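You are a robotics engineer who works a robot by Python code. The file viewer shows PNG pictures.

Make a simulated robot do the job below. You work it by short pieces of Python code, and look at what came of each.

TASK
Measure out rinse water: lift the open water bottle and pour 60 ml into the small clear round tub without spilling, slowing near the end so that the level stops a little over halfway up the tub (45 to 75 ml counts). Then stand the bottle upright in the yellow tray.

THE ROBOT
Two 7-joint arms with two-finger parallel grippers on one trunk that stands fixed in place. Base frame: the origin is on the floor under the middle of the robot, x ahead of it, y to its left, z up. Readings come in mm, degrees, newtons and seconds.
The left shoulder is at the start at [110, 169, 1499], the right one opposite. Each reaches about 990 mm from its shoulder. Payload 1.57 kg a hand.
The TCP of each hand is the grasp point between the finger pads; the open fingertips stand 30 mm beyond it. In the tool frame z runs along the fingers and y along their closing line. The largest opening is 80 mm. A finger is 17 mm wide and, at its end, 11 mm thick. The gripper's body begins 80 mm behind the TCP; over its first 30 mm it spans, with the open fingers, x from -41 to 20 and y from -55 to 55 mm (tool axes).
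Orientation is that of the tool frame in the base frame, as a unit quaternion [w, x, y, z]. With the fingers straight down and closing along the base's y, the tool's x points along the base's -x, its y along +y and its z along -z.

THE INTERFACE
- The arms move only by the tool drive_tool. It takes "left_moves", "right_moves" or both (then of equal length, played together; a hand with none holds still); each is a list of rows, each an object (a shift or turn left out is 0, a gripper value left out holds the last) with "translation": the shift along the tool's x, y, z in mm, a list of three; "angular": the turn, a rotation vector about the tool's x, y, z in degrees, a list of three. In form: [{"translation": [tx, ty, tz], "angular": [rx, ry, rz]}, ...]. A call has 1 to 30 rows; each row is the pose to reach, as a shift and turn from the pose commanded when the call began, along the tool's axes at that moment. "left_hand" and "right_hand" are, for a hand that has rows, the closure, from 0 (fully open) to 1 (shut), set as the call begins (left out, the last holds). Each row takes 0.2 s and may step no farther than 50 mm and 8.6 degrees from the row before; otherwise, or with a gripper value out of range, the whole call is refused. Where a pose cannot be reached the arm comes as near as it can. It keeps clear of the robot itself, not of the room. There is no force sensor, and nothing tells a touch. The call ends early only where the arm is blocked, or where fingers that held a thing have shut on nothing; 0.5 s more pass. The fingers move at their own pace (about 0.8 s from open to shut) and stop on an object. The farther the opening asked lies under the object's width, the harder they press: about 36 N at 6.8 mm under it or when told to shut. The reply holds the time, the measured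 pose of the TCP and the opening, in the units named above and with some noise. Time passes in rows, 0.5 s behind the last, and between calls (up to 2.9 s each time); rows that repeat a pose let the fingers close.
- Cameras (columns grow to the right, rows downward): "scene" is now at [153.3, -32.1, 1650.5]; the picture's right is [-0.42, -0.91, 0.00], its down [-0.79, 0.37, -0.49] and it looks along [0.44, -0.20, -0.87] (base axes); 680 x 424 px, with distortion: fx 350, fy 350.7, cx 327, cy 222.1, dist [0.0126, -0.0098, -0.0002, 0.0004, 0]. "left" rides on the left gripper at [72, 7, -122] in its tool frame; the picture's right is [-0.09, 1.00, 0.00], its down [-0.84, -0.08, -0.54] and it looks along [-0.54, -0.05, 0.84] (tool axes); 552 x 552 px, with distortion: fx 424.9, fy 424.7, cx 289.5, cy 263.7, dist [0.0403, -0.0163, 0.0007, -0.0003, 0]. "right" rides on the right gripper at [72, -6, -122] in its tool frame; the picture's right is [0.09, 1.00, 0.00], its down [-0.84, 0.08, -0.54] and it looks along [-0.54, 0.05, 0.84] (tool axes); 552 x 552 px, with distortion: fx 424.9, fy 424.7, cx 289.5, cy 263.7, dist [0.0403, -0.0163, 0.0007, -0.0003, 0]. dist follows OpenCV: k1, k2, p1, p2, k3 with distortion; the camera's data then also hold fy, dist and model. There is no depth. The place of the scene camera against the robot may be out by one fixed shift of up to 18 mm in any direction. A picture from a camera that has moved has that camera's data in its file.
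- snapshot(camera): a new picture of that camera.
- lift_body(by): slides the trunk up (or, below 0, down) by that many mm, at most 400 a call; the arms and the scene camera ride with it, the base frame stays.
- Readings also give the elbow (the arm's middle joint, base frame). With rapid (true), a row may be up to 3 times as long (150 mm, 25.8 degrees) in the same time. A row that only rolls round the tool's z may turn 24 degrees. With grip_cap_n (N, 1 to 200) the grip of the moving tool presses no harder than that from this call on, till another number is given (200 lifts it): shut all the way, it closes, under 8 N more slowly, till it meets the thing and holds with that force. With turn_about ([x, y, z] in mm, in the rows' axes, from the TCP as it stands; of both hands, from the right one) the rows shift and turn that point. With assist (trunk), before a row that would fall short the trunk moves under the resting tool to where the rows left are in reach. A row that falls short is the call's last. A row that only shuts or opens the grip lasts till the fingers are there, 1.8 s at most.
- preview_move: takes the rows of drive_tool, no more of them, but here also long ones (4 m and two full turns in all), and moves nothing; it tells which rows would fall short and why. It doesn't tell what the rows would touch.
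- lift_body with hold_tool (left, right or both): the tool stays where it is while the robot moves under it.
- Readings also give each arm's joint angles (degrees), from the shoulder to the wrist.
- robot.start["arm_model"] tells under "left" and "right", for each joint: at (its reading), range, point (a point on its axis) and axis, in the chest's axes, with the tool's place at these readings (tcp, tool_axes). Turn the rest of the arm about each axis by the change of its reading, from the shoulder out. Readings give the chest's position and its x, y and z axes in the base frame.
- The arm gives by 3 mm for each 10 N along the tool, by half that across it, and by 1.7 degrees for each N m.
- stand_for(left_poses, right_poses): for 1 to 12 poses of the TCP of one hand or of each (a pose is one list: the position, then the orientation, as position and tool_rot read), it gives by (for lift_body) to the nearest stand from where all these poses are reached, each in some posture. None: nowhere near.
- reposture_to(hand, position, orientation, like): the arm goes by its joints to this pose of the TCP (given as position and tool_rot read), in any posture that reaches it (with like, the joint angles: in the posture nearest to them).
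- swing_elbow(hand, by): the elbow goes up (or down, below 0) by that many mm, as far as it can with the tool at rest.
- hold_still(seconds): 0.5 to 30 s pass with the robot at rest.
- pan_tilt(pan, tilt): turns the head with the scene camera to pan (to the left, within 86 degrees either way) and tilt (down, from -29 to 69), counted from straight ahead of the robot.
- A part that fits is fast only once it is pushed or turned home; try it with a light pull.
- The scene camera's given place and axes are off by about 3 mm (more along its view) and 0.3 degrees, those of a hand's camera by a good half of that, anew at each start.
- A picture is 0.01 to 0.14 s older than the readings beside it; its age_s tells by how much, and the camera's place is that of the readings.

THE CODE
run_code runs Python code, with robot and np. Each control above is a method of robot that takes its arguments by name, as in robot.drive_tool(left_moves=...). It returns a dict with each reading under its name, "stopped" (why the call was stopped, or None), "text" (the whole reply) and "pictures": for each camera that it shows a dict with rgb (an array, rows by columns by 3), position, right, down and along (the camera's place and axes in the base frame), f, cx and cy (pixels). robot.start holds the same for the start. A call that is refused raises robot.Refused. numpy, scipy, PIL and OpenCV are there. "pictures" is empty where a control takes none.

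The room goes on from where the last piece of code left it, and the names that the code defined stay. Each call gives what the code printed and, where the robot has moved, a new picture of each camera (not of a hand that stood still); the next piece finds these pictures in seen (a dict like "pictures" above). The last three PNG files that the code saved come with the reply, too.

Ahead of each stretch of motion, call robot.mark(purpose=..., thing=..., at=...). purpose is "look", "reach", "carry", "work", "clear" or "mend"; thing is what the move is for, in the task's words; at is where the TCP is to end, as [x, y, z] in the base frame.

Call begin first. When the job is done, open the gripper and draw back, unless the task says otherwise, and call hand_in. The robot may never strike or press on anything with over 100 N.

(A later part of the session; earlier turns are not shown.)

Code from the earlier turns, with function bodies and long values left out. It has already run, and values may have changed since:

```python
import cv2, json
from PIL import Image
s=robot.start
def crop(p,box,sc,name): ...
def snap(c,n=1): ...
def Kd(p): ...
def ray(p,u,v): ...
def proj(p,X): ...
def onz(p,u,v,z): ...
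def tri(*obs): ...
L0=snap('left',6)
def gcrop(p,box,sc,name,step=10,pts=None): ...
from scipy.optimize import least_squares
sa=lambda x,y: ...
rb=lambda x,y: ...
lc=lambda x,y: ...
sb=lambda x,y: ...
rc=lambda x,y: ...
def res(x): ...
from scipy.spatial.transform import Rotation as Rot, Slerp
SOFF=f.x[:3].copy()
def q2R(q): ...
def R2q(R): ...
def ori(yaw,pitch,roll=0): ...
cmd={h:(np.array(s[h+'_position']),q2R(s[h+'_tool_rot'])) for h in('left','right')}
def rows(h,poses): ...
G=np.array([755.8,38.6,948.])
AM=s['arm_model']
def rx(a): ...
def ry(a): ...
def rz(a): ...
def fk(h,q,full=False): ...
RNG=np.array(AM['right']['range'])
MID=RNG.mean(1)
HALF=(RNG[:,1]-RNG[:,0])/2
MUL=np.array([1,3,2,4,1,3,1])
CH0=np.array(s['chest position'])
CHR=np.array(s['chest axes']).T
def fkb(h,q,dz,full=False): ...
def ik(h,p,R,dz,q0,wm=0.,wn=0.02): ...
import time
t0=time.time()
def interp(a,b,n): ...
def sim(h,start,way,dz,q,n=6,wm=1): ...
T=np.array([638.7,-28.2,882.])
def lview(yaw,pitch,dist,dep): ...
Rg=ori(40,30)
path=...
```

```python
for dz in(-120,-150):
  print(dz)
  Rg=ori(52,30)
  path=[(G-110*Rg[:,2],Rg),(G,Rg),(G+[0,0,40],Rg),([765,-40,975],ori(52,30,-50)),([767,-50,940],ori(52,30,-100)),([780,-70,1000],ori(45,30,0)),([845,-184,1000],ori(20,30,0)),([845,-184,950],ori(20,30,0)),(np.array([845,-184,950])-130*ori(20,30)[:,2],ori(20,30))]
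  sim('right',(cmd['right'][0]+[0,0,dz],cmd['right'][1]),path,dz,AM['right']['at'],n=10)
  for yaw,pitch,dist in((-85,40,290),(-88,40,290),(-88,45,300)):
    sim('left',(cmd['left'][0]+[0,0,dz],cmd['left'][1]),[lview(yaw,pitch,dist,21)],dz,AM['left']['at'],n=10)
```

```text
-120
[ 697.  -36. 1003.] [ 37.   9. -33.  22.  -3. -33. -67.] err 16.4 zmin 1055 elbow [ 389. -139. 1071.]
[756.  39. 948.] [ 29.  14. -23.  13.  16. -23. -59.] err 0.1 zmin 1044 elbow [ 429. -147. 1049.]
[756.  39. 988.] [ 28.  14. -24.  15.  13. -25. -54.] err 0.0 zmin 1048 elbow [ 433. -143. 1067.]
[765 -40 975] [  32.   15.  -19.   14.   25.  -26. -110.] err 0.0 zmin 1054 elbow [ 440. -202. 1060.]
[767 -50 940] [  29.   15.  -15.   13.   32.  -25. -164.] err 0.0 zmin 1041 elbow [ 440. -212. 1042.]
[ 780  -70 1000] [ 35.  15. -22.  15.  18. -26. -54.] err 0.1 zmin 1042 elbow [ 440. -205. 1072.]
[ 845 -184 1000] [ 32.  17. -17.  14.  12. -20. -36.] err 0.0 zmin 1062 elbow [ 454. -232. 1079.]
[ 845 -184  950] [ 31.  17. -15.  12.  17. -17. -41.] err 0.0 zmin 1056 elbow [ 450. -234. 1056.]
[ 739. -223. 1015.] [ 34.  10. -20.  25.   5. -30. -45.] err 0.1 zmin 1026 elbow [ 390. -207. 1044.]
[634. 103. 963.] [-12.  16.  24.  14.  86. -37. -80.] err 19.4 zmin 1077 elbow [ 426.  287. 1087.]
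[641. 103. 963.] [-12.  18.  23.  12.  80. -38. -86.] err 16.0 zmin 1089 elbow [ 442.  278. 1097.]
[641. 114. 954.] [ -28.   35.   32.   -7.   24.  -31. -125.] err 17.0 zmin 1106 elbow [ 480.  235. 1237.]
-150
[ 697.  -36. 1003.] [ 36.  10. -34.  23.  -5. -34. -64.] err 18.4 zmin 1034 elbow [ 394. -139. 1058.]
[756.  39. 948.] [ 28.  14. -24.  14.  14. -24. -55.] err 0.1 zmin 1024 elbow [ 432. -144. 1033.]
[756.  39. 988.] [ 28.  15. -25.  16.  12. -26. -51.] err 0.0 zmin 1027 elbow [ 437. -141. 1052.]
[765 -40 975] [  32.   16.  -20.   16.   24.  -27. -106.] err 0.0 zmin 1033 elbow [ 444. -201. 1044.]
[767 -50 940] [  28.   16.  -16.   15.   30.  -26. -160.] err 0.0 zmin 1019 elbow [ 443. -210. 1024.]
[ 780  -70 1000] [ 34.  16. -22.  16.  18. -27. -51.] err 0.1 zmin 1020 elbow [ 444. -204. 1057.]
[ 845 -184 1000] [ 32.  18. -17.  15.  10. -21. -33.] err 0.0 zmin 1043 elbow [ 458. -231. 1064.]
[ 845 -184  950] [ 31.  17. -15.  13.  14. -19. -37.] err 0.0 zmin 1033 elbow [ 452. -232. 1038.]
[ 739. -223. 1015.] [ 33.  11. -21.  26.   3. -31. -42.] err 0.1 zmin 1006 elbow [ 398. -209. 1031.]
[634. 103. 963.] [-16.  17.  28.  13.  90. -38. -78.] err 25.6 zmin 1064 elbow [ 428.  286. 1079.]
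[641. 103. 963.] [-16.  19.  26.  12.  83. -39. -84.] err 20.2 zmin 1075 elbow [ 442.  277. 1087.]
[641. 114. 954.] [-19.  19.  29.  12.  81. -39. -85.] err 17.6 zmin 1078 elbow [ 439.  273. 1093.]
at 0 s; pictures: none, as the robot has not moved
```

```python
def show(r):
    for k in('stopped','t','left_position','left_tool_rot','left_joint angles','right_position','right_tool_rot','right_finger_gap','right_joint angles','chest position'):
        if k in r: print(k,r[k])
Rg=ori(52,30);PRE=G-115*Rg[:,2]
robot.mark(purpose='reach',thing='open water bottle',at=PRE.round().tolist())
r=robot.lift_body(by=-150);show(r)
DZ=r['chest position'][2]-CH0[2]
cmd={h:(np.array(r[h+'_position']),q2R(r[h+'_tool_rot'])) for h in('left','right')}
qr=np.array(r['right_joint angles']);ql=np.array(r['left_joint angles'])
qpre,e=ik('right',PRE,Rg,DZ,[34,10,-28,23,0,-33,-64],wm=0.5,wn=0.1);print(qpre,e)
ease=lambda n:(1-np.cos(np.pi*np.arange(1,n+1)/n))/2
jp=[fkb('right',qr+(qpre-qr)*t,DZ) for t in ease(16)]
for p,R in jp: print(p.round(),R[:,2].round(2))
print(robot.preview_move(right_moves=rows('right',jp))['text'])
```

```text
stopped None
t 2.3
left_position [658.8, 277.5, 999.3]
left_tool_rot [-0.001, 0.001, 1.0, 0.001]
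left_joint angles [-36.2, 35.1, 31.1, 1.5, -13.8, -34.3, -28.4]
right_position [658.1, -272.3, 1054.6]
right_tool_rot [-0.001, 0.0, 1.0, 0.001]
right_finger_gap 80.2
right_joint angles [56.0, 36.2, -28.8, 3.4, 17.0, -37.6, 7.0]
chest position [4.1, -1.1, 1260.4]
[ 32.09118913  10.08942256 -30.30812073  23.90613833   0.44926135
 -35.24142202 -60.72398515] 0.05244267678118423
[ 657. -267. 1058.] [ 0.01  0.01 -1.  ]
[ 663. -254. 1055.] [ 0.03  0.03 -1.  ]
[ 672. -233. 1052.] [ 0.06  0.08 -0.99]
[ 682. -205. 1049.] [ 0.11  0.14 -0.98]
[ 692. -173. 1047.] [ 0.15  0.22 -0.96]
[ 701. -139. 1047.] [ 0.2   0.31 -0.93]
[ 708. -107. 1048.] [ 0.25  0.4  -0.88]
[ 712.  -79. 1049.] [ 0.3   0.49 -0.82]
[ 714.  -59. 1049.] [ 0.35  0.57 -0.75]
[ 714.  -45. 1046.] [ 0.39  0.62 -0.68]
[ 711.  -38. 1040.] [ 0.43  0.66 -0.62]
[ 708.  -35. 1032.] [ 0.46  0.68 -0.57]
[ 703.  -36. 1022.] [ 0.49  0.68 -0.54]
[ 699.  -38. 1014.] [ 0.52  0.68 -0.52]
[ 696.  -39. 1008.] [ 0.53  0.68 -0.5 ]
[ 695.  -40. 1005.] [ 0.53  0.68 -0.5 ]
every row is in reach
at 2 s; pictures: scene, right, left
```

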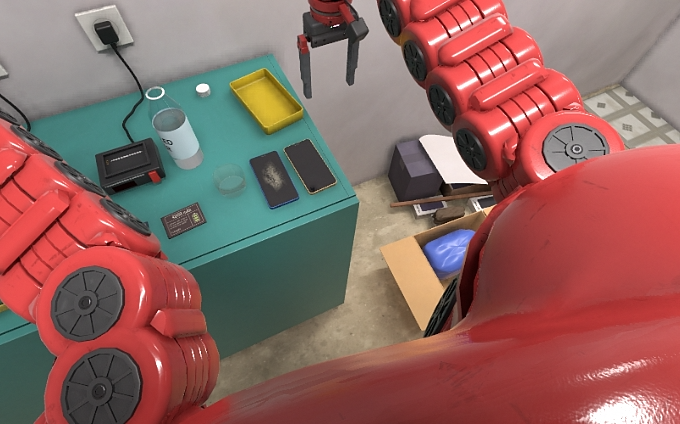

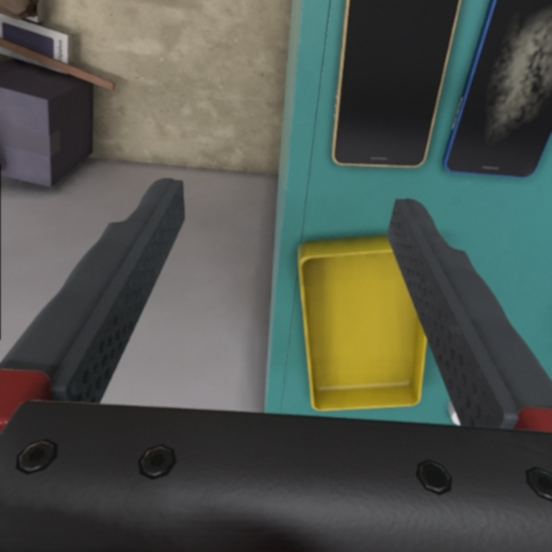

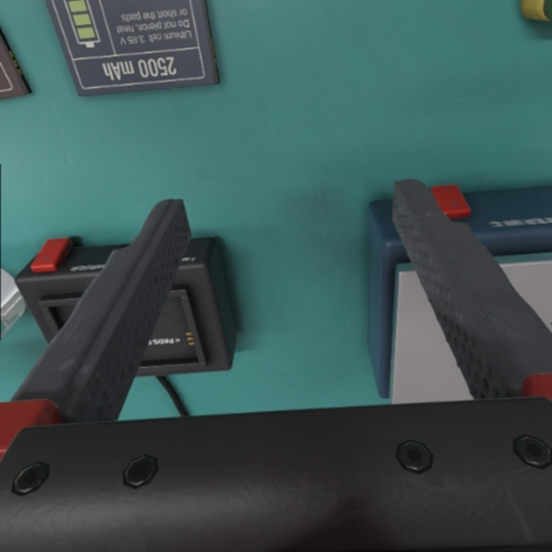

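```python
def read(n=1):
    rs=[robot.snapshot(camera='scene') for _ in range(n)];return rs
rr=read(1)[0];print(rr['text'])
def meas(h,n=4):
    rs=read(n);return np.mean([r[h+'_position'] for r in rs],0),Rot.from_matrix([q2R(r[h+'_tool_rot']) for r in rs]).mean().as_matrix()
def steps(h,poses):
    a=[cmd[h]]+list(poses)
    return max(np.linalg.norm(np.array(x[0])-y[0]) for x,y in zip(a,a[1:])),max(np.degrees(Rot.from_matrix(x[1].T@y[1]).magnitude()) for x,y in zip(a,a[1:]))
def drive(right=None,left=None,**kw):
    if right is not None: kw['right_moves']=rows('right',right)
    if left is not None: kw['left_moves']=rows('left',left)
    r=robot.drive_tool(**kw)
    for h,ps in(('right',right),('left',left)):
        if ps is not None:
            cmd[h]=(np.array(ps[-1][0],float),ps[-1][1])
            print(h,'err',(np.array(r[h+'_position'])-cmd[h][0]).round(1),Rot.from_matrix(q2R(r[h+'_tool_rot'])@cmd[h][1].T).as_rotvec(degrees=True).round(2),'gap',r[h+'_finger_gap'],r[h+'_joint angles'])
    print('t',r['t'],'stopped',r['stopped']);return r
if 'right_position' in rr:
    for h in cmd: cmd[h]=meas(h)
print(cmd['right'][0],steps('right',jp))
n=16
while steps('right',jp)[1]>8.4:
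    n+=1;jp=[fkb('right',qr+(qpre-qr)*t,DZ) for t in ease(n)]
d0=cmd['right'][0]-fkb('right',qr,DZ)[0]
jp=[(p+d0*(1-t),R) for (p,R),t in zip(jp,ease(n))];jp[-1]=(PRE,Rg)
fing=np.array([[x,y,z] for x in(-9,9) for y in(-55,-40,40,55) for z in(30,0,-40,-80)]+[[-41,y,-80] for y in(-55,0,55)])
clr=min(np.hypot(*((p+fing@R.T)[:,:2]-G[:2]).T).min() for p,R in jp);print(n,clr)
pv=robot.preview_move(right_moves=rows('right',jp+[(G,Rg),(G+[0,0,40],Rg),([765,-40,975],ori(52,30,-50)),([767,-50,940],ori(52,30,-102)),([780,-70,1000],ori(45,30,0)),([845,-184,1000],ori(20,30,0)),([845,-184,950],ori(20,30,0))]))['text'];print(pv)
if clr>55 and 'every row' in pv:
    r=drive(right=jp,right_hand=0)
```

```text
taken
[ 658.1 -272.3 1054.6] (np.float64(35.05570278691303), np.float64(9.315817997083835))
18 65.45137347593877
every row is in reach
right err [-0.8  0.6  0.2] [-0.17  0.07 -0.32] gap 80.2 [29.8, 10.1, -29.1, 24.8, 1.9, -35.8, -59.7]
t 7.0 stopped None
at 7 s; pictures: scene, right
```

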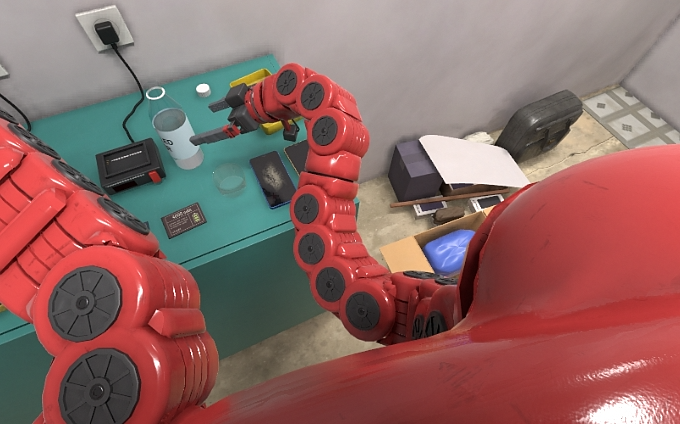

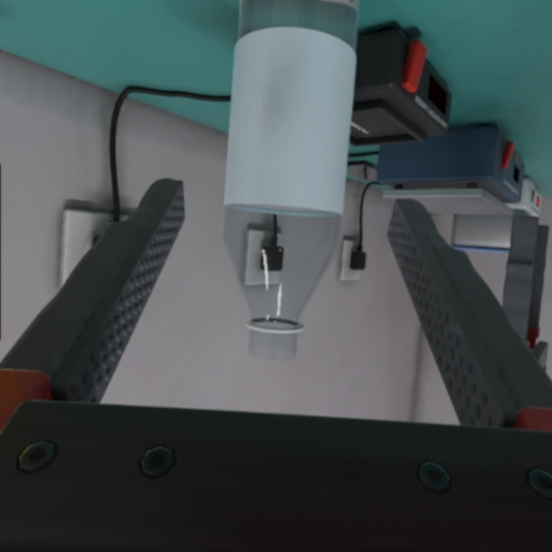

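```python
R1=snap('right',6);S1=snap('scene',6);S1['position']=S1['position']+SOFF
print(R1['position'],R1['along'])
def rect(p,O,ex,ey,xr,yr,sc,name,step=10,gain=1,lines=()):
    from PIL import ImageDraw
    xs=np.arange(xr[0],xr[1],1/sc);ys=np.arange(yr[1],yr[0],-1/sc);X,Y=np.meshgrid(xs,ys)
    P=np.array(O)+X[...,None]*np.array(ex)+Y[...,None]*np.array(ey)
    uv=proj(p,P.reshape(-1,3)).reshape(*X.shape,2).astype(np.float32)
    a=cv2.remap(p['rgb'],uv[...,0],uv[...,1],cv2.INTER_CUBIC).astype(float)
    a=np.clip((a-a.mean())*gain+(128 if gain!=1 else a.mean()),0,255).astype(np.uint8)
    im=Image.fromarray(a);d=ImageDraw.Draw(im)
    for x in np.arange(np.ceil(xr[0]/step)*step,xr[1],step):
        u=(x-xr[0])*sc;d.line([(u,0),(u,8)],fill=(255,0,255));d.text((u+2,8),str(int(x)),fill=(255,0,255))
    for y in np.arange(np.ceil(yr[0]/step)*step,yr[1],step):
        v=(yr[1]-y)*sc;d.line([(0,v),(8,v)],fill=(255,0,255));d.text((10,v-4),str(int(y)),fill=(255,0,255))
    for l in lines:
        for x,y in l: u=(x-xr[0])*sc;v=(yr[1]-y)*sc;d.ellipse([u-1,v-1,u+1,v+1],fill=(255,0,0))
    im.save(name);return a
v=G-R1['position'];v[2]=0;D=np.linalg.norm(v);v/=D;lat=np.array([v[1],-v[0],0]);print(D,lat)
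rect(R1,[G[0],G[1],0],lat,[0,0,1],(-60,60),(870,1080),5,'a.png',gain=2)
rect(R1,[G[0],G[1],0],lat,[0,0,1],(-50,50),(975,1080),10,'b.png',gain=4)
gcrop(S1,(130,70,270,210),7,'c.png')
```

```text
[ 611.6 -155.  1004.7] [0.5769 0.8156 0.045 ]
241.40132559702315 [ 0.801984   -0.59734552  0.        ]
at 7 s; pictures: a.png, b.png, c.png
```

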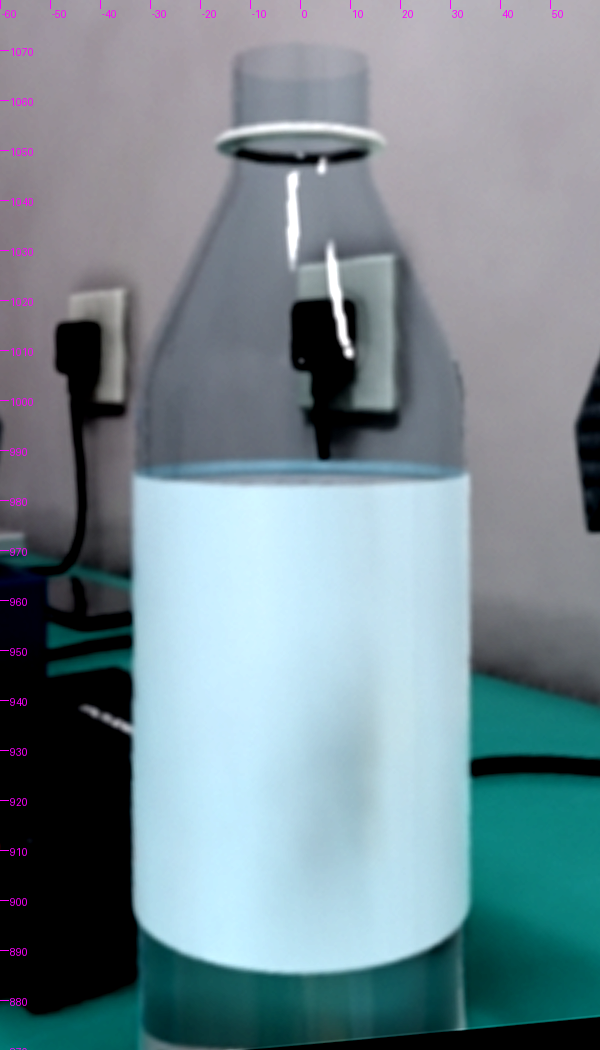

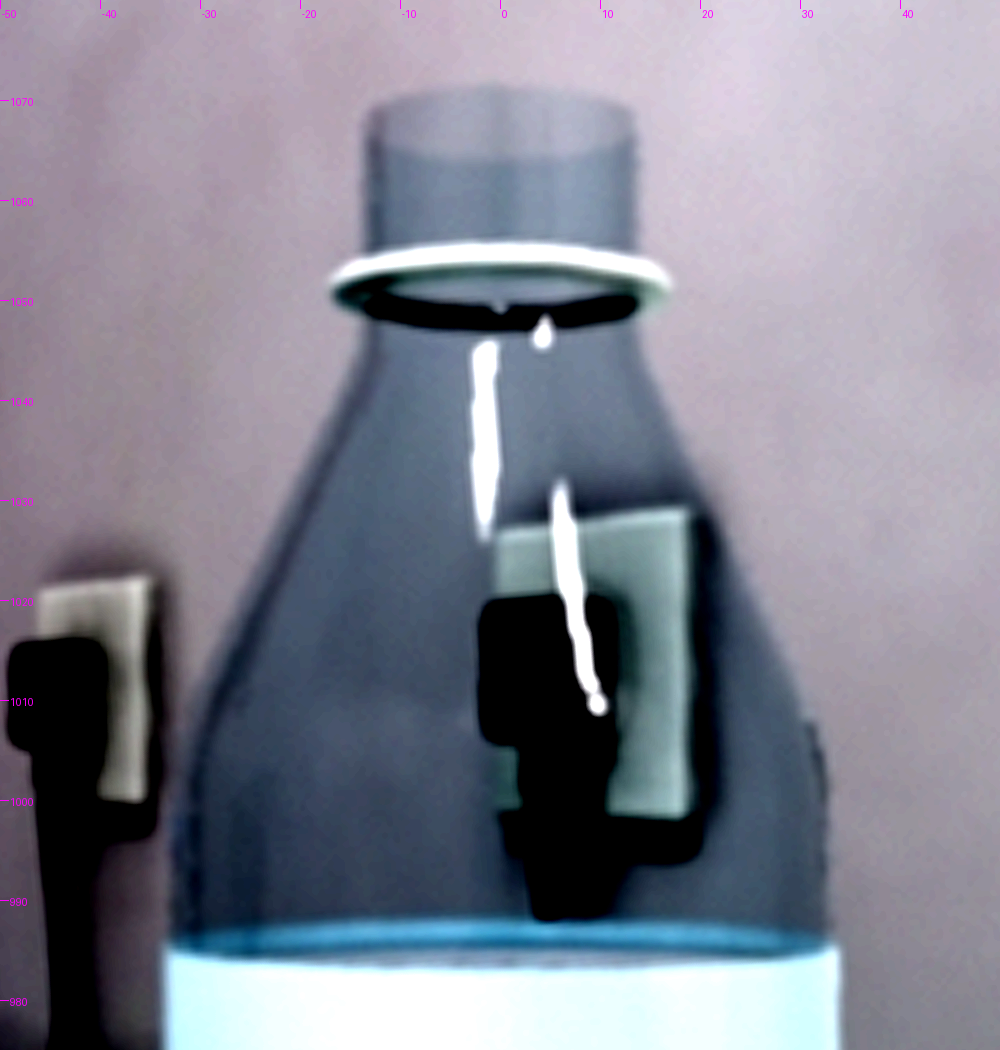

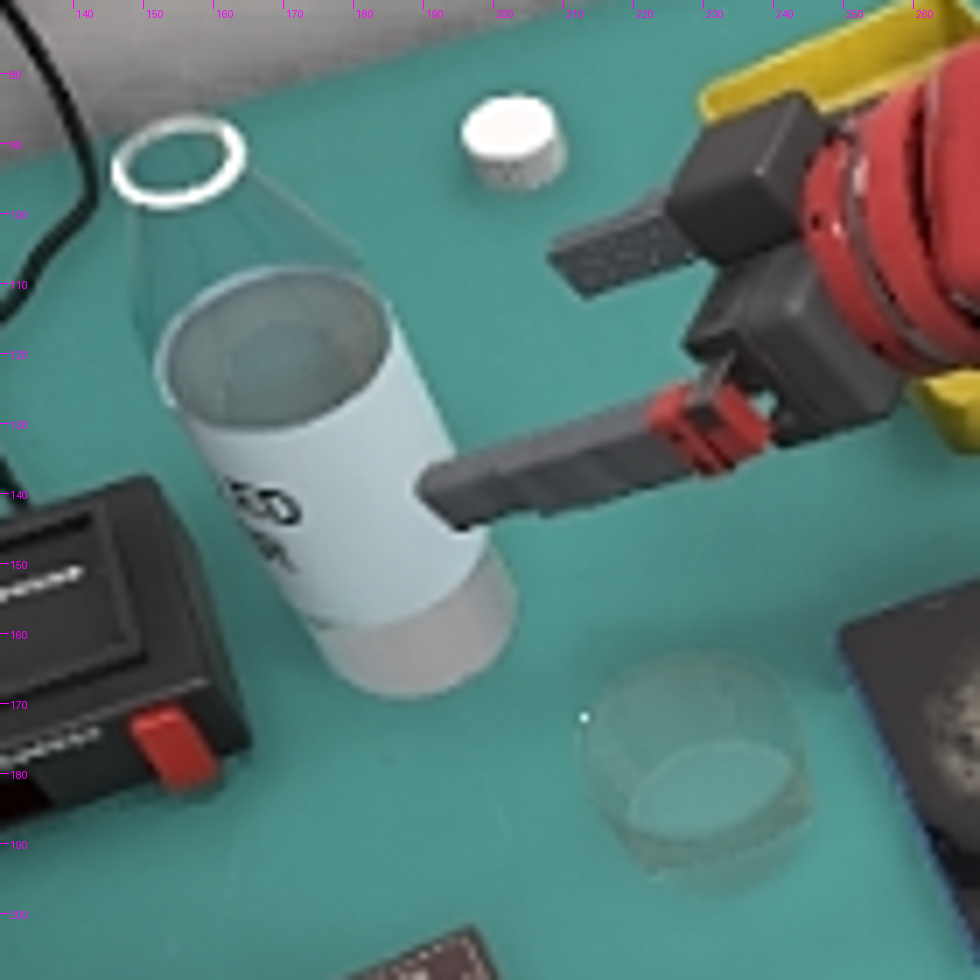

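```python
ZT=861.5
prof=np.array([[1.5,29.5],[5,31.8],[139.5,31.8],[147.5,29.2],[183.5,12.7],[206.5,12.7]]);HB=206.5;RN=12.7
hs=np.arange(1.75,HB,0.5);rs_=np.interp(hs,*prof.T)
def vol(th,head=0):
    t=np.radians(th);lev=HB*np.cos(t)-RN*np.sin(t)+head
    c=np.clip((lev-hs*np.cos(t))/np.sin(t)/rs_,-1,1)
    return np.sum(rs_**2*(np.pi-np.arccos(c)+c*np.sqrt(1-c*c)))*.5/1000
V0=np.sum(np.pi*rs_[hs<120.5]**2)*.5/1000;print(V0)
print([(t,round(vol(t))) for t in range(56,90,2)])
G=np.array([755.8,38.6,946.])
robot.mark(purpose='reach',thing='open water bottle',at=G.round().tolist())
ps=[(PRE+(G-PRE)*t,Rg) for t in ease(8)]
r=drive(right=ps)
if np.linalg.norm(np.array(r['right_position'])-G)<3.5:
    r=drive(right=[(G,Rg)],right_hand=1,grip_cap_n=28)
```

```text
377.26666808342014
[(56, 512), (58, 509), (60, 505), (62, 500), (64, 494), (66, 487), (68, 478), (70, 467), (72, 453), (74, 435), (76, 412), (78, 382), (80, 343), (82, 300), (84, 256), (86, 211), (88, 167)]
right err [-1.5 -0.4  1.7] [-0.13  0.08 -0.18] gap 80.2 [33.9, 13.8, -28.0, 13.8, 8.2, -24.0, -56.4]
t 9.2 stopped None
right err [-1.4  0.   1.6] [-0.19 -0.01 -0.19] gap 64.8 [33.8, 13.7, -28.0, 13.9, 8.1, -24.0, -56.4]
t 10.7 stopped None
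at 11 s; pictures: scene, right
```

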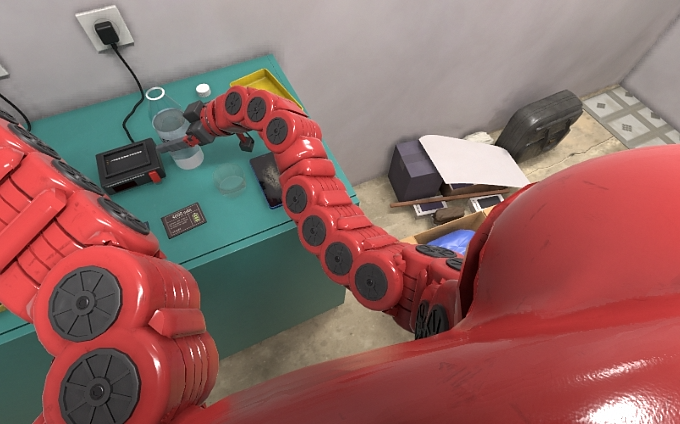

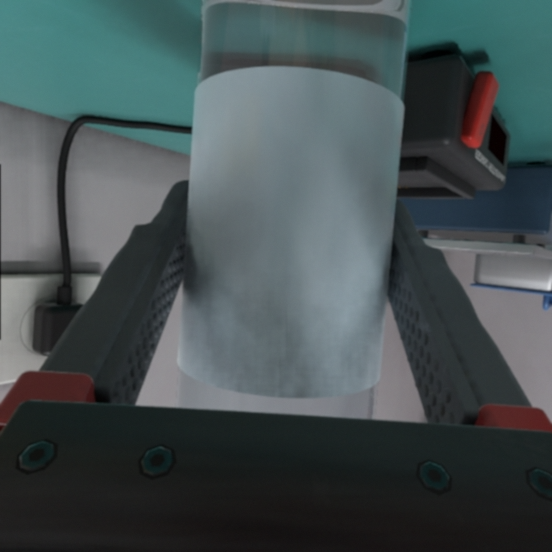

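```python
R2=snap('right',4)
Pg=np.array([754.35,38.4,947.65]);Rgm=Rot.from_rotvec([-0.16,0.03,-0.18],degrees=True).as_matrix()@Rg
a_t=Rgm.T@[0,0,1];base_t=Rgm.T@(np.array([755.8,38.6,ZT])-Pg)
ql=np.array(r['left_joint angles']);print(r['left_position'],r['chest position'],fkb('left',ql,DZ)[0])
hand=np.array([[x,y,z] for x in(-9,9) for y in(-55,55) for z in(30,-40,-80)]+[[x,y,z] for x in(-41,20) for y in(-55,55) for z in(-80,-110)]+[[x,y,z] for x in(60,100) for y in(-15,25) for z in(-110,-155)])
for yaw,pitch,dist,dep in((-86,42,290,21),(-88,42,280,20),(-90,40,275,20)):
    pl,Rl=lview(yaw,pitch,dist,dep)
    q,e=ik('left',pl,Rl,DZ,[-30,35,32,-6,24,-33,-122],wm=1,wn=0.05);print(pl.round(),q.round(),e)
    d0=cmd['left'][0]-fkb('left',ql,DZ)[0];n=20
    lp=[fkb('left',ql+(q-ql)*t,DZ) for t in ease(n)];lp=[(p+d0*(1-t),R) for (p,R),t in zip(lp,ease(n))]
    allp=np.vstack([p+hand@R.T for p,R in lp]);print(steps('left',lp),allp.min(0).round(),allp.max(0).round(),np.hypot(*(allp[:,:2]-G[:2]).T).min())
    print(robot.preview_move(left_moves=rows('left',lp))['text'])
print([p.round().tolist() for p,R in lp])
print('box',tri((L0,347,140),(R1,379,147)),tri((L0,360,167),(R1,385,196)))
```

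```text
[658.5, 277.4, 997.2] [3.9, 0.7, 1261.6] [656.08910963 277.28527563 999.98675611]
[637. 104. 958.] [ -33.   37.   36.   -7.   20.  -32. -122.] 2.3343555486182677
(np.float64(14.930726836053545), np.float64(7.841548568385568)) [555.  72. 905.] [ 715.  335. 1153.] 73.40825659768957
every row is in reach
[641.  96. 950.] [ -33.   35.   35.   -6.   25.  -32. -123.] 0.06297277296732992
(np.float64(15.83186930404004), np.float64(7.95806795166971)) [556.  66. 900.] [ 718.  332. 1153.] 66.31122078899158
every row is in reach
[645.  90. 953.] [ -29.   35.   32.   -6.   29.  -33. -123.] 0.020152642908035142
(np.float64(16.395397436347203), np.float64(8.175418374159332)) [558.  61. 900.] [ 722.  332. 1153.] 60.04531662589192
every row is in reach
[[659.0, 276.0, 998.0], [659.0, 273.0, 996.0], [658.0, 267.0, 991.0], [658.0, 259.0, 986.0], [657.0, 248.0, 979.0], [656.0, 236.0, 972.0], [655.0, 223.0, 965.0], [653.0, 208.0, 959.0], [652.0, 192.0, 954.0], [650.0, 177.0, 950.0], [648.0, 162.0, 947.0], [647.0, 147.0, 945.0], [646.0, 134.0, 945.0], [645.0, 122.0, 946.0], [645.0, 112.0, 947.0], [645.0, 104.0, 949.0], [645.0, 98.0, 950.0], [645.0, 94.0, 952.0], [645.0, 91.0, 952.0], [645.0, 90.0, 953.0]]
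box (array([766.40227842, 308.38522481, 875.18751561]), [np.float64(55.46945960138552), np.float64(55.469459601385424)]) (array([766.89828246, 316.80619335, 927.58739655]), [np.float64(47.34982249351794), np.float64(47.34982249351815)])
at 11 s; pictures: scene
```

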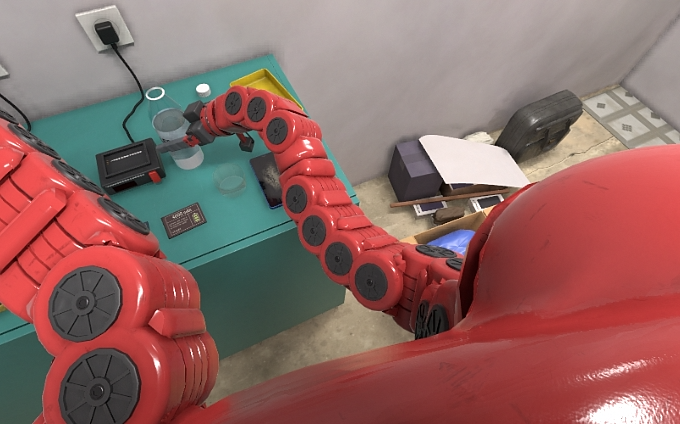

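```python
pl,Rl=lview(-88,42,280,20);pl=pl+[-8,0,4]
q,e=ik('left',pl,Rl,DZ,[-33,35,35,-6,25,-32,-123],wm=1,wn=0.05);print(pl.round(),q.round(),e)
n=20;d0=cmd['left'][0]-fkb('left',ql,DZ)[0]
lp=[fkb('left',ql+(q-ql)*t,DZ) for t in ease(n)];lp=[(p+d0*(1-t),R) for (p,R),t in zip(lp,ease(n))]
pv=robot.preview_move(left_moves=rows('left',lp))['text'];print(pv,lp[-1][0])
if 'every row' in pv:
    robot.mark(purpose='look',thing='level in the small clear round tub',at=lp[-1][0].round().tolist())
    r=drive(left=lp)
```

```text
[633.  96. 954.] [ -33.   37.   36.   -7.   20.  -32. -124.] 0.8455280463414035
every row is in reach [633.57987934  95.9727906  953.48639066]
left err [-0.5  0.7  0.4] [-0.19 -0.1   0.27] gap 80.1 [-33.6, 37.6, 36.7, -7.7, 18.0, -31.2, -124.3]
t 15.7 stopped None
at 16 s; pictures: scene, left
```

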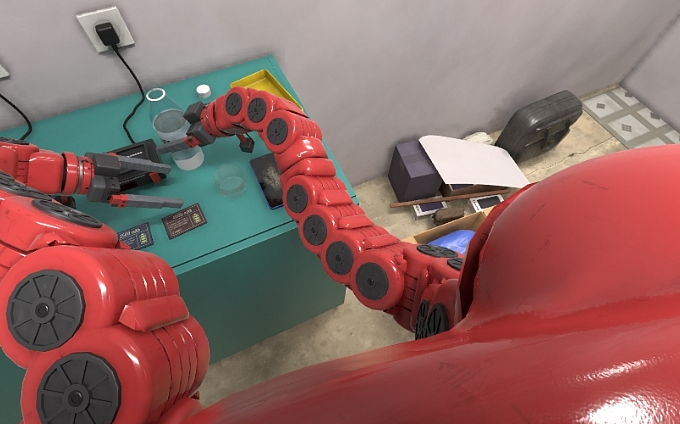

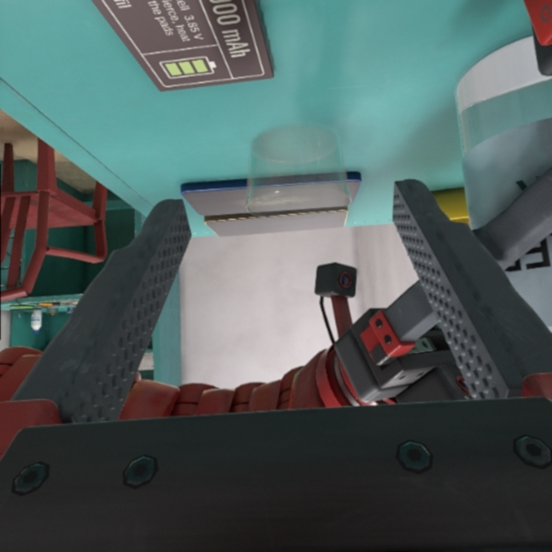

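```python
L1=snap('left',8);print(L1['position'])
v=T-L1['position'];v[2]=0;DL=np.linalg.norm(v);vL=v/DL;latL=np.array([vL[1],-vL[0],0]);print(DL,latL)
def circ(c,z,r,n=60): a=np.linspace(0,2*np.pi,n,endpoint=False);return np.c_[c[0]+r*np.cos(a),c[1]+r*np.sin(a),np.full(n,z)]
def toplane(p,P,O=None,vv=None,lat=None):
    O=np.array([T[0],T[1],0]) if O is None else O;vv=vL if vv is None else vv;lat=latL if lat is None else lat
    d=P-p['position'];t=((O-p['position'])@vv)/(d@vv);Q=p['position']+d*t[:,None];return np.c_[(Q-O)@lat,Q[:,2]]
rect(L1,[T[0],T[1],0],latL,[0,0,1],(-50,50),(835,925),10,'a.png',gain=2.5)
rect(L1,[T[0],T[1],0],latL,[0,0,1],(-50,50),(835,925),10,'b.png',gain=1,lines=[toplane(L1,circ(T,901.8,33.6)),toplane(L1,circ(T,862,28.6))])
g=dict(L1);x=L1['rgb'][...,0].astype(float);x=cv2.GaussianBlur(x,(0,0),0.6)-cv2.GaussianBlur(x,(0,0),4);g['rgb']=np.repeat(np.clip(128+14*x,0,255).astype(np.uint8)[...,None],3,2)
rect(g,[T[0],T[1],0],latL,[0,0,1],(-50,50),(835,925),10,'c.png');
```

```text
[635.6 235.8 982.4]
264.0182001302183 [-0.99993106 -0.01174161  0.        ]
at 16 s; pictures: a.png, b.png, c.png
```

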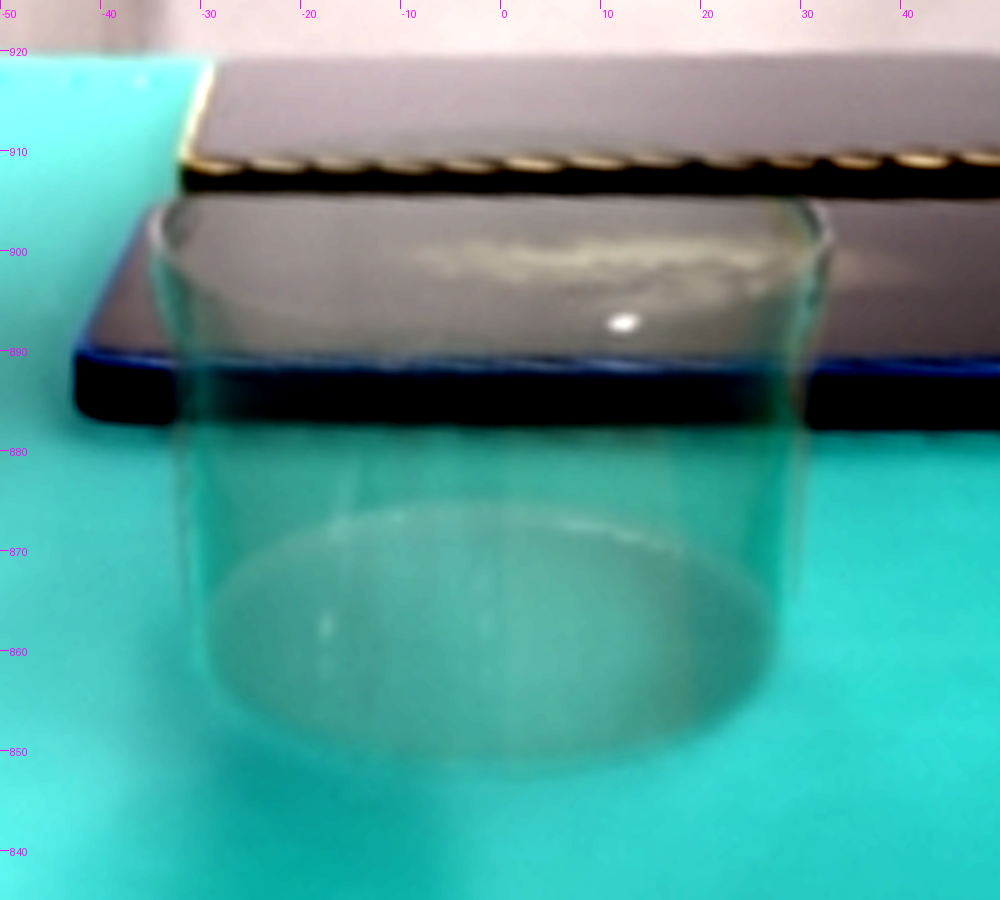

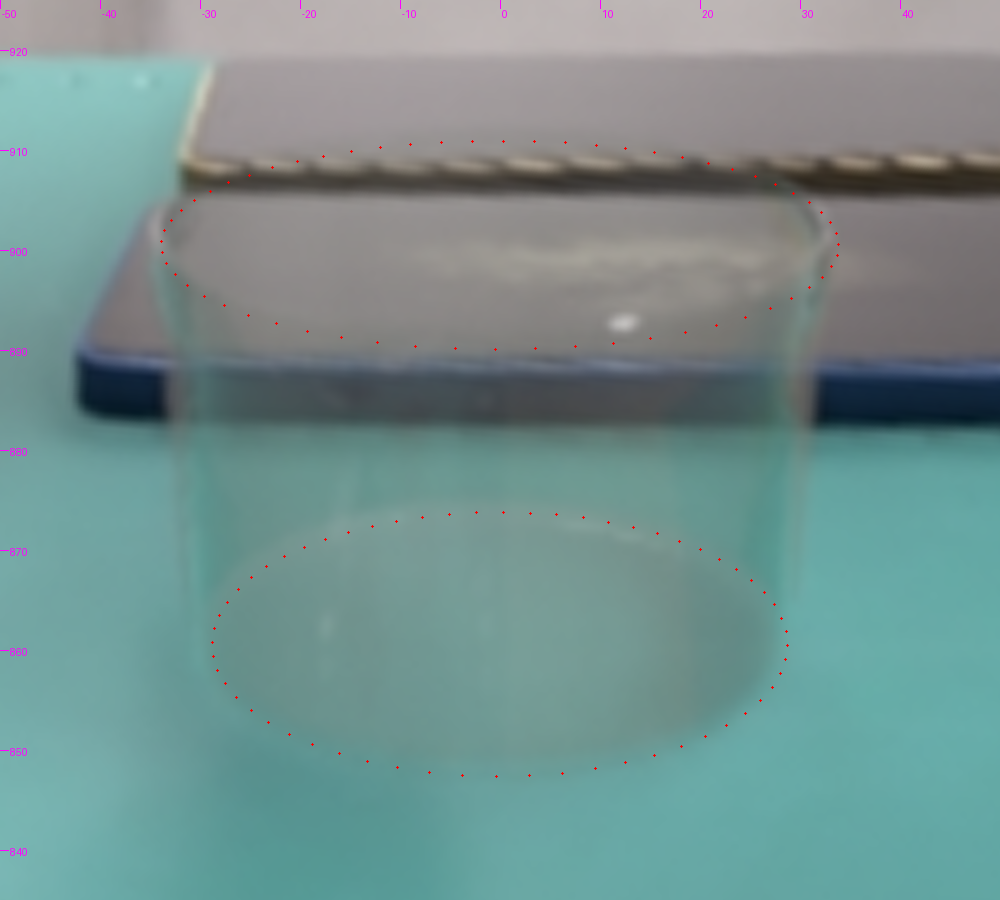

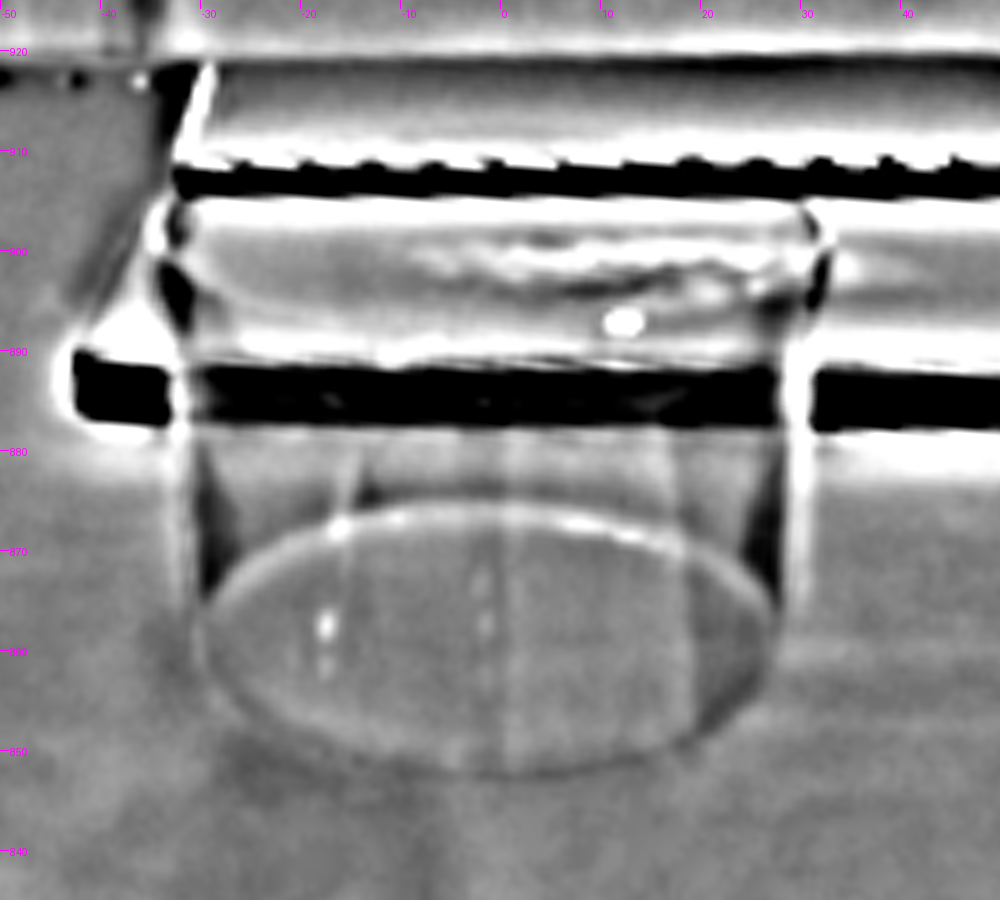

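```python
T=np.array([639.7,-28.2,882.]);v=T-L1['position'];v[2]=0;DL=np.linalg.norm(v);vL=v/DL;latL=np.array([vL[1],-vL[0],0])
rt=lambda z:28.7+(z-862.5)*(32.5-28.7)/39.5
def tubvol(z): h=z-862.5;return np.pi*h*(28.7**2+28.7*rt(z)+rt(z)**2)/3000
print([(z,round(tubvol(z))) for z in range(866,894,2)])
from scipy.optimize import brentq
tilt=lambda R:np.degrees(np.arccos((R@a_t)[2]))
def Rpour(th): return ori(52,30,brentq(lambda ph:tilt(ori(52,30,ph))-th,-130,-3))
def lipoff(R):
    a=R@a_t;dn=np.array([0,0,-1.])+a*a[2];dn/=np.linalg.norm(dn);return R@base_t+HB*a+RN*dn
def pour(th,back=9):
    R=Rpour(th);a=R@a_t;d=a[:2]/np.linalg.norm(a[:2]);lo=lipoff(R)
    return np.r_[T[:2]-back*d-lo[:2],np.interp(th,[60,72,78,82],[955,940,930,928])],R
e1=np.cross(a_t,[0,1,0]);e1/=np.linalg.norm(e1);e2=np.cross(a_t,e1)
bot=np.array([base_t+h*a_t+(np.interp(h,*prof.T)+1.5)*(np.cos(a)*e1+np.sin(a)*e2) for h in np.r_[0,5,np.arange(15,207,10)] for a in np.arange(0,6.28,.3)])
hb=np.array([[x,y,z] for x in(-9,9) for y in(-45,45) for z in(30,0)]+[[x,y,z] for x in(-9,9) for y in(-50,50) for z in(-20,-50)]+[[x,y,z] for x in(-41,20) for y in(-55,55) for z in(-80,-110)]+[[x,y,z] for x in(60,100) for y in(-22,12) for z in(-112,-150)])
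lh=cmd['left'][0]+np.array([[x,y,z] for x in(-9,9) for y in(-55,55) for z in range(-80,31,10)]+[[x,y,z] for x in(-41,-10,20) for y in(-55,0,55) for z in(-80,-110,-150)])@cmd['left'][1].T
tubp=np.vstack([circ(T,902,34)])
trc=np.array([[943,-218.8],[921.9,-117.1],[746.8,-150],[764.7,-251.4]]);trayp=np.array([np.r_[trc[i]*(1-t)+trc[(i+1)%4]*t,894] for i in range(4) for t in np.linspace(0,1,20)])
from scipy.spatial.distance import cdist
def clear(ps):
    for p,R in ps:
        b=p+bot@R.T;h=p+hb@R.T;al=np.vstack([b,h])
        print(p.round(),'tilt %.1f botz %.0f handz %.0f left %.0f tub %.0f tray %.0f'%(tilt(R),b[:,2].min()-ZT,h[:,2].min()-ZT,cdist(al,lh).min(),cdist(al,tubp).min(),cdist(al,trayp).min()))
sm=lambda t,a,b:(lambda u:u*u*(3-2*u))(np.clip((t-a)/(b-a),0,1))
p72,R72=pour(72);ph72=brentq(lambda ph:tilt(ori(52,30,ph))-72,-130,-3)
n=28;ps=[]
for t in np.arange(1,n+1)/n:
    p=G+(p72-G)*sm(t,0.1,0.75);p[2]=G[2]+38*sm(t,0,0.25)+(p72[2]-G[2]-38)*sm(t,0.5,1)
    ps.append((p,ori(52,30,ph72*sm(t,0.22,1))))
clear(ps);clear([pour(t) for t in(76,78,80,82,84)]);print(steps('right',ps))
print(robot.preview_move(right_moves=rows('right',ps+[pour(78),pour(85)]))['text'])
```

```text
[(866, 9), (868, 14), (870, 20), (872, 25), (874, 31), (876, 37), (878, 42), (880, 48), (882, 54), (884, 60), (886, 66), (888, 72), (890, 78), (892, 84)]
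[756.  39. 948.] tilt 0.2 botz 0 handz 56 left 24 tub 19 tray 90
[756.  39. 954.] tilt 0.2 botz 6 handz 61 left 27 tub 24 tray 92
[756.  39. 961.] tilt 0.2 botz 13 handz 69 left 32 tub 30 tray 95
[756.  37. 969.] tilt 0.2 botz 21 handz 77 left 35 tub 38 tray 97
[756.  35. 976.] tilt 0.2 botz 29 handz 84 left 40 tub 46 tray 99
[756.  31. 982.] tilt 0.2 botz 34 handz 90 left 45 tub 53 tray 100
[757.  26. 984.] tilt 0.3 botz 36 handz 92 left 48 tub 57 tray 98
[757.  19. 984.] tilt 1.4 botz 36 handz 92 left 49 tub 60 tray 93
[758.  13. 984.] tilt 3.4 botz 35 handz 91 left 51 tub 62 tray 88
[758.   5. 984.] tilt 6.0 botz 34 handz 91 left 54 tub 63 tray 83
[759.  -3. 984.] tilt 9.2 botz 33 handz 91 left 59 tub 65 tray 79
[760. -11. 984.] tilt 13.0 botz 32 handz 90 left 65 tub 69 tray 77
[760. -19. 984.] tilt 17.2 botz 31 handz 87 left 69 tub 73 tray 78
[761. -26. 984.] tilt 21.7 botz 31 handz 84 left 74 tub 75 tray 70
[761. -34. 983.] tilt 26.4 botz 31 handz 80 left 81 tub 73 tray 61
[762. -40. 982.] tilt 31.4 botz 31 handz 76 left 88 tub 71 tray 53
[762. -46. 979.] tilt 36.4 botz 30 handz 70 left 95 tub 70 tray 46
[763. -51. 975.] tilt 41.3 botz 29 handz 65 left 103 tub 70 tray 40
[763. -55. 971.] tilt 46.2 botz 28 handz 59 left 102 tub 67 tray 36
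[763. -57. 967.] tilt 50.9 botz 27 handz 53 left 99 tub 65 tray 33
[763. -58. 962.] tilt 55.3 botz 27 handz 47 left 96 tub 64 tray 31
[763. -58. 957.] tilt 59.3 botz 26 handz 42 left 93 tub 63 tray 31
[763. -58. 953.] tilt 62.9 botz 25 handz 37 left 91 tub 56 tray 31
[763. -58. 949.] tilt 66.0 botz 25 handz 32 left 89 tub 51 tray 31
[763. -58. 945.] tilt 68.5 botz 24 handz 29 left 89 tub 45 tray 31
[763. -58. 942.] tilt 70.4 botz 23 handz 26 left 88 tub 42 tray 32
[763. -58. 941.] tilt 71.6 botz 22 handz 25 left 88 tub 39 tray 32
[763. -58. 940.] tilt 72.0 botz 22 handz 24 left 88 tub 39 tray 32
[766. -54. 933.] tilt 76.0 botz 20 handz 18 left 85 tub 31 tray 36
[767. -52. 930.] tilt 78.0 botz 19 handz 14 left 83 tub 26 tray 37
[768. -50. 929.] tilt 80.0 botz 21 handz 13 left 82 tub 24 tray 36
[768. -47. 928.] tilt 82.0 botz 23 handz 12 left 80 tub 21 tray 35
[769. -44. 928.] tilt 84.0 botz 25 handz 12 left 79 tub 19 tray 35
(np.float64(8.172540986693809), np.float64(5.869789137360611))
every row is in reach
at 16 s; pictures: scene
```

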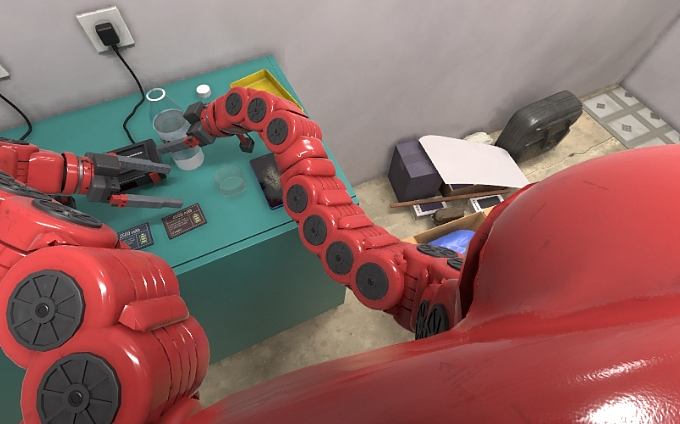

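```python
robot.mark(purpose='carry',thing='open water bottle, to over the tub',at=p72.round().tolist())
r=drive(right=ps)
def look(n=6,zs=(879,884,889)):
    global Ln,Sn,Rn
    Ln=snap('left',n);Sn=snap('scene',n);Sn['position']=Sn['position']+SOFF;Rn=snap('right',2)
    p,R=np.array(r['right_position']),q2R(r['right_tool_rot']);print('tilt meas %.2f cmd %.2f'%(tilt(R),tilt(cmd['right'][1])),'lip',(p+lipoff(R)).round(1),'Lcam',Ln['position'])
    ring=lambda h,rr:p+np.array([base_t+h*a_t+rr*(np.cos(a)*e1+np.sin(a)*e2) for a in np.arange(0,6.28,.4)])@R.T
    rect(Ln,[T[0],T[1],0],latL,[0,0,1],(-90,50),(840,985),7,'a.png',gain=1.6,lines=[toplane(Ln,ring(HB,13.5)),toplane(Ln,ring(189.7,17))])
    gcrop(Sn,(170,100,290,210),8,'b.png',pts=proj(Sn,np.vstack([ring(189.7,16),circ(T,902,33.6,16)])))
look()
```

```text
right err [-1.6  0.6  0. ] [-0.18  0.05 -0.04] gap 64.8 [30.4, 14.9, -17.1, 15.8, 27.8, -27.3, -145.6]
t 21.9 stopped None
tilt meas 71.99 cmd 72.00 lip [646.9 -29.4 965.6] Lcam [635.71666667 235.38333333 981.9       ]
at 23 s; pictures: scene, right, a.png, b.png
```

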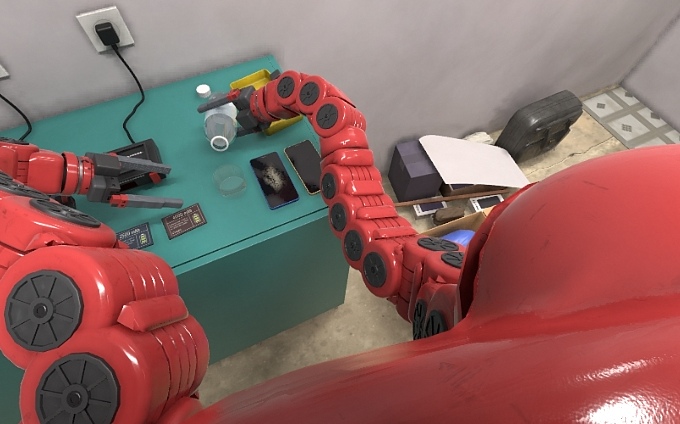

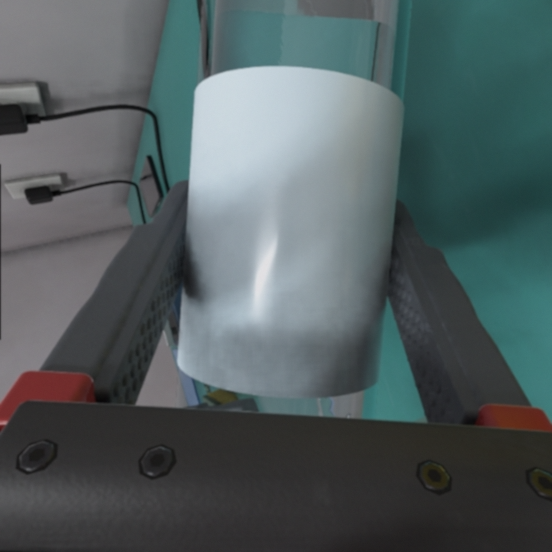

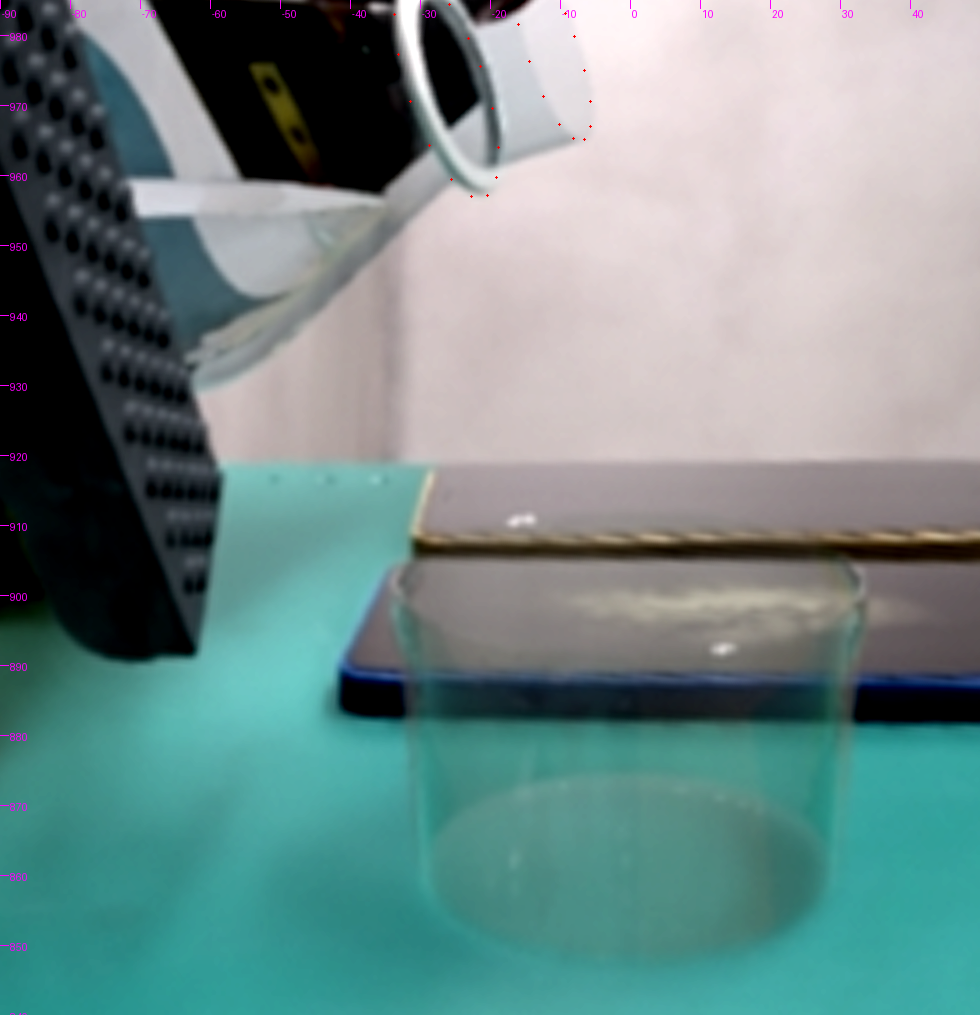

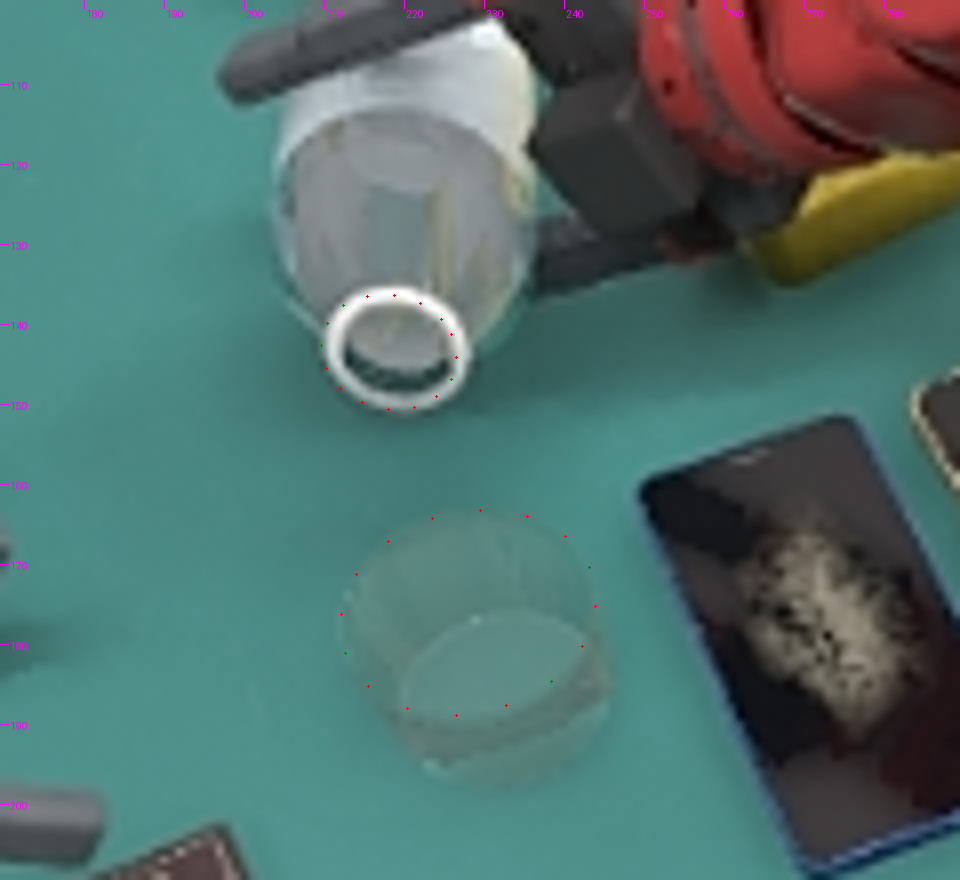

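```python
Vb=vol(72,-9.4);th0=brentq(lambda t:vol(t)-Vb,60,88);print(Vb,th0,[(t,round(Vb-vol(t))) for t in np.arange(78,83,.5)])
th1=min(brentq(lambda t:vol(t)-(Vb-27),60,88),79.7);print(th1)
COR=np.array([1.5,0.3,0])
def pp(th,back=9): p,R=pour(th,back);return p+COR,R
n=18;ths=72+(th1-72)*np.sin(np.pi/2*sm(np.arange(1,n+1)/n,-0.15,1.3)/sm(1,-0.15,1.3));print(ths.round(2))
robot.mark(purpose='work',thing='pour water into the small clear round tub',at=pp(th1)[0].round().tolist())
r=drive(right=[pp(t) for t in ths]);TH=th1
def strip(ps,name,xr=(-50,45),yr=(842,962),sc=4):
    ims=[]
    for p in ps: rect(p,[T[0],T[1],0],latL,[0,0,1],xr,yr,sc,'/tmp/x.bmp',gain=1.8);ims.append(np.array(Image.open('/tmp/x.bmp')))
    Image.fromarray(np.hstack(ims)).save(name)
seq=[snap('left') for _ in range(3)];strip(seq,'a.png')
```

```text
392.5453743689616 77.3585757739054 [(np.float64(78.0), 11), (np.float64(78.5), 20), (np.float64(79.0), 30), (np.float64(79.5), 40), (np.float64(80.0), 50), (np.float64(80.5), 60), (np.float64(81.0), 71), (np.float64(81.5), 81), (np.float64(82.0), 92), (np.float64(82.5), 103)]
78.86483751229774
[72.66 73.03 73.47 73.96 74.49 75.03 75.59 76.14 76.66 77.15 77.58 77.95
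 78.26 78.5  78.68 78.79 78.85 78.86]
right err [-0.8 -0.6  0.8] [-0.08 -0.13  0.12] gap 64.8 [29.3, 15.3, -16.2, 14.7, 29.8, -26.1, -155.8]
t 26.9 stopped None
at 28 s; pictures: scene, right, a.png
```

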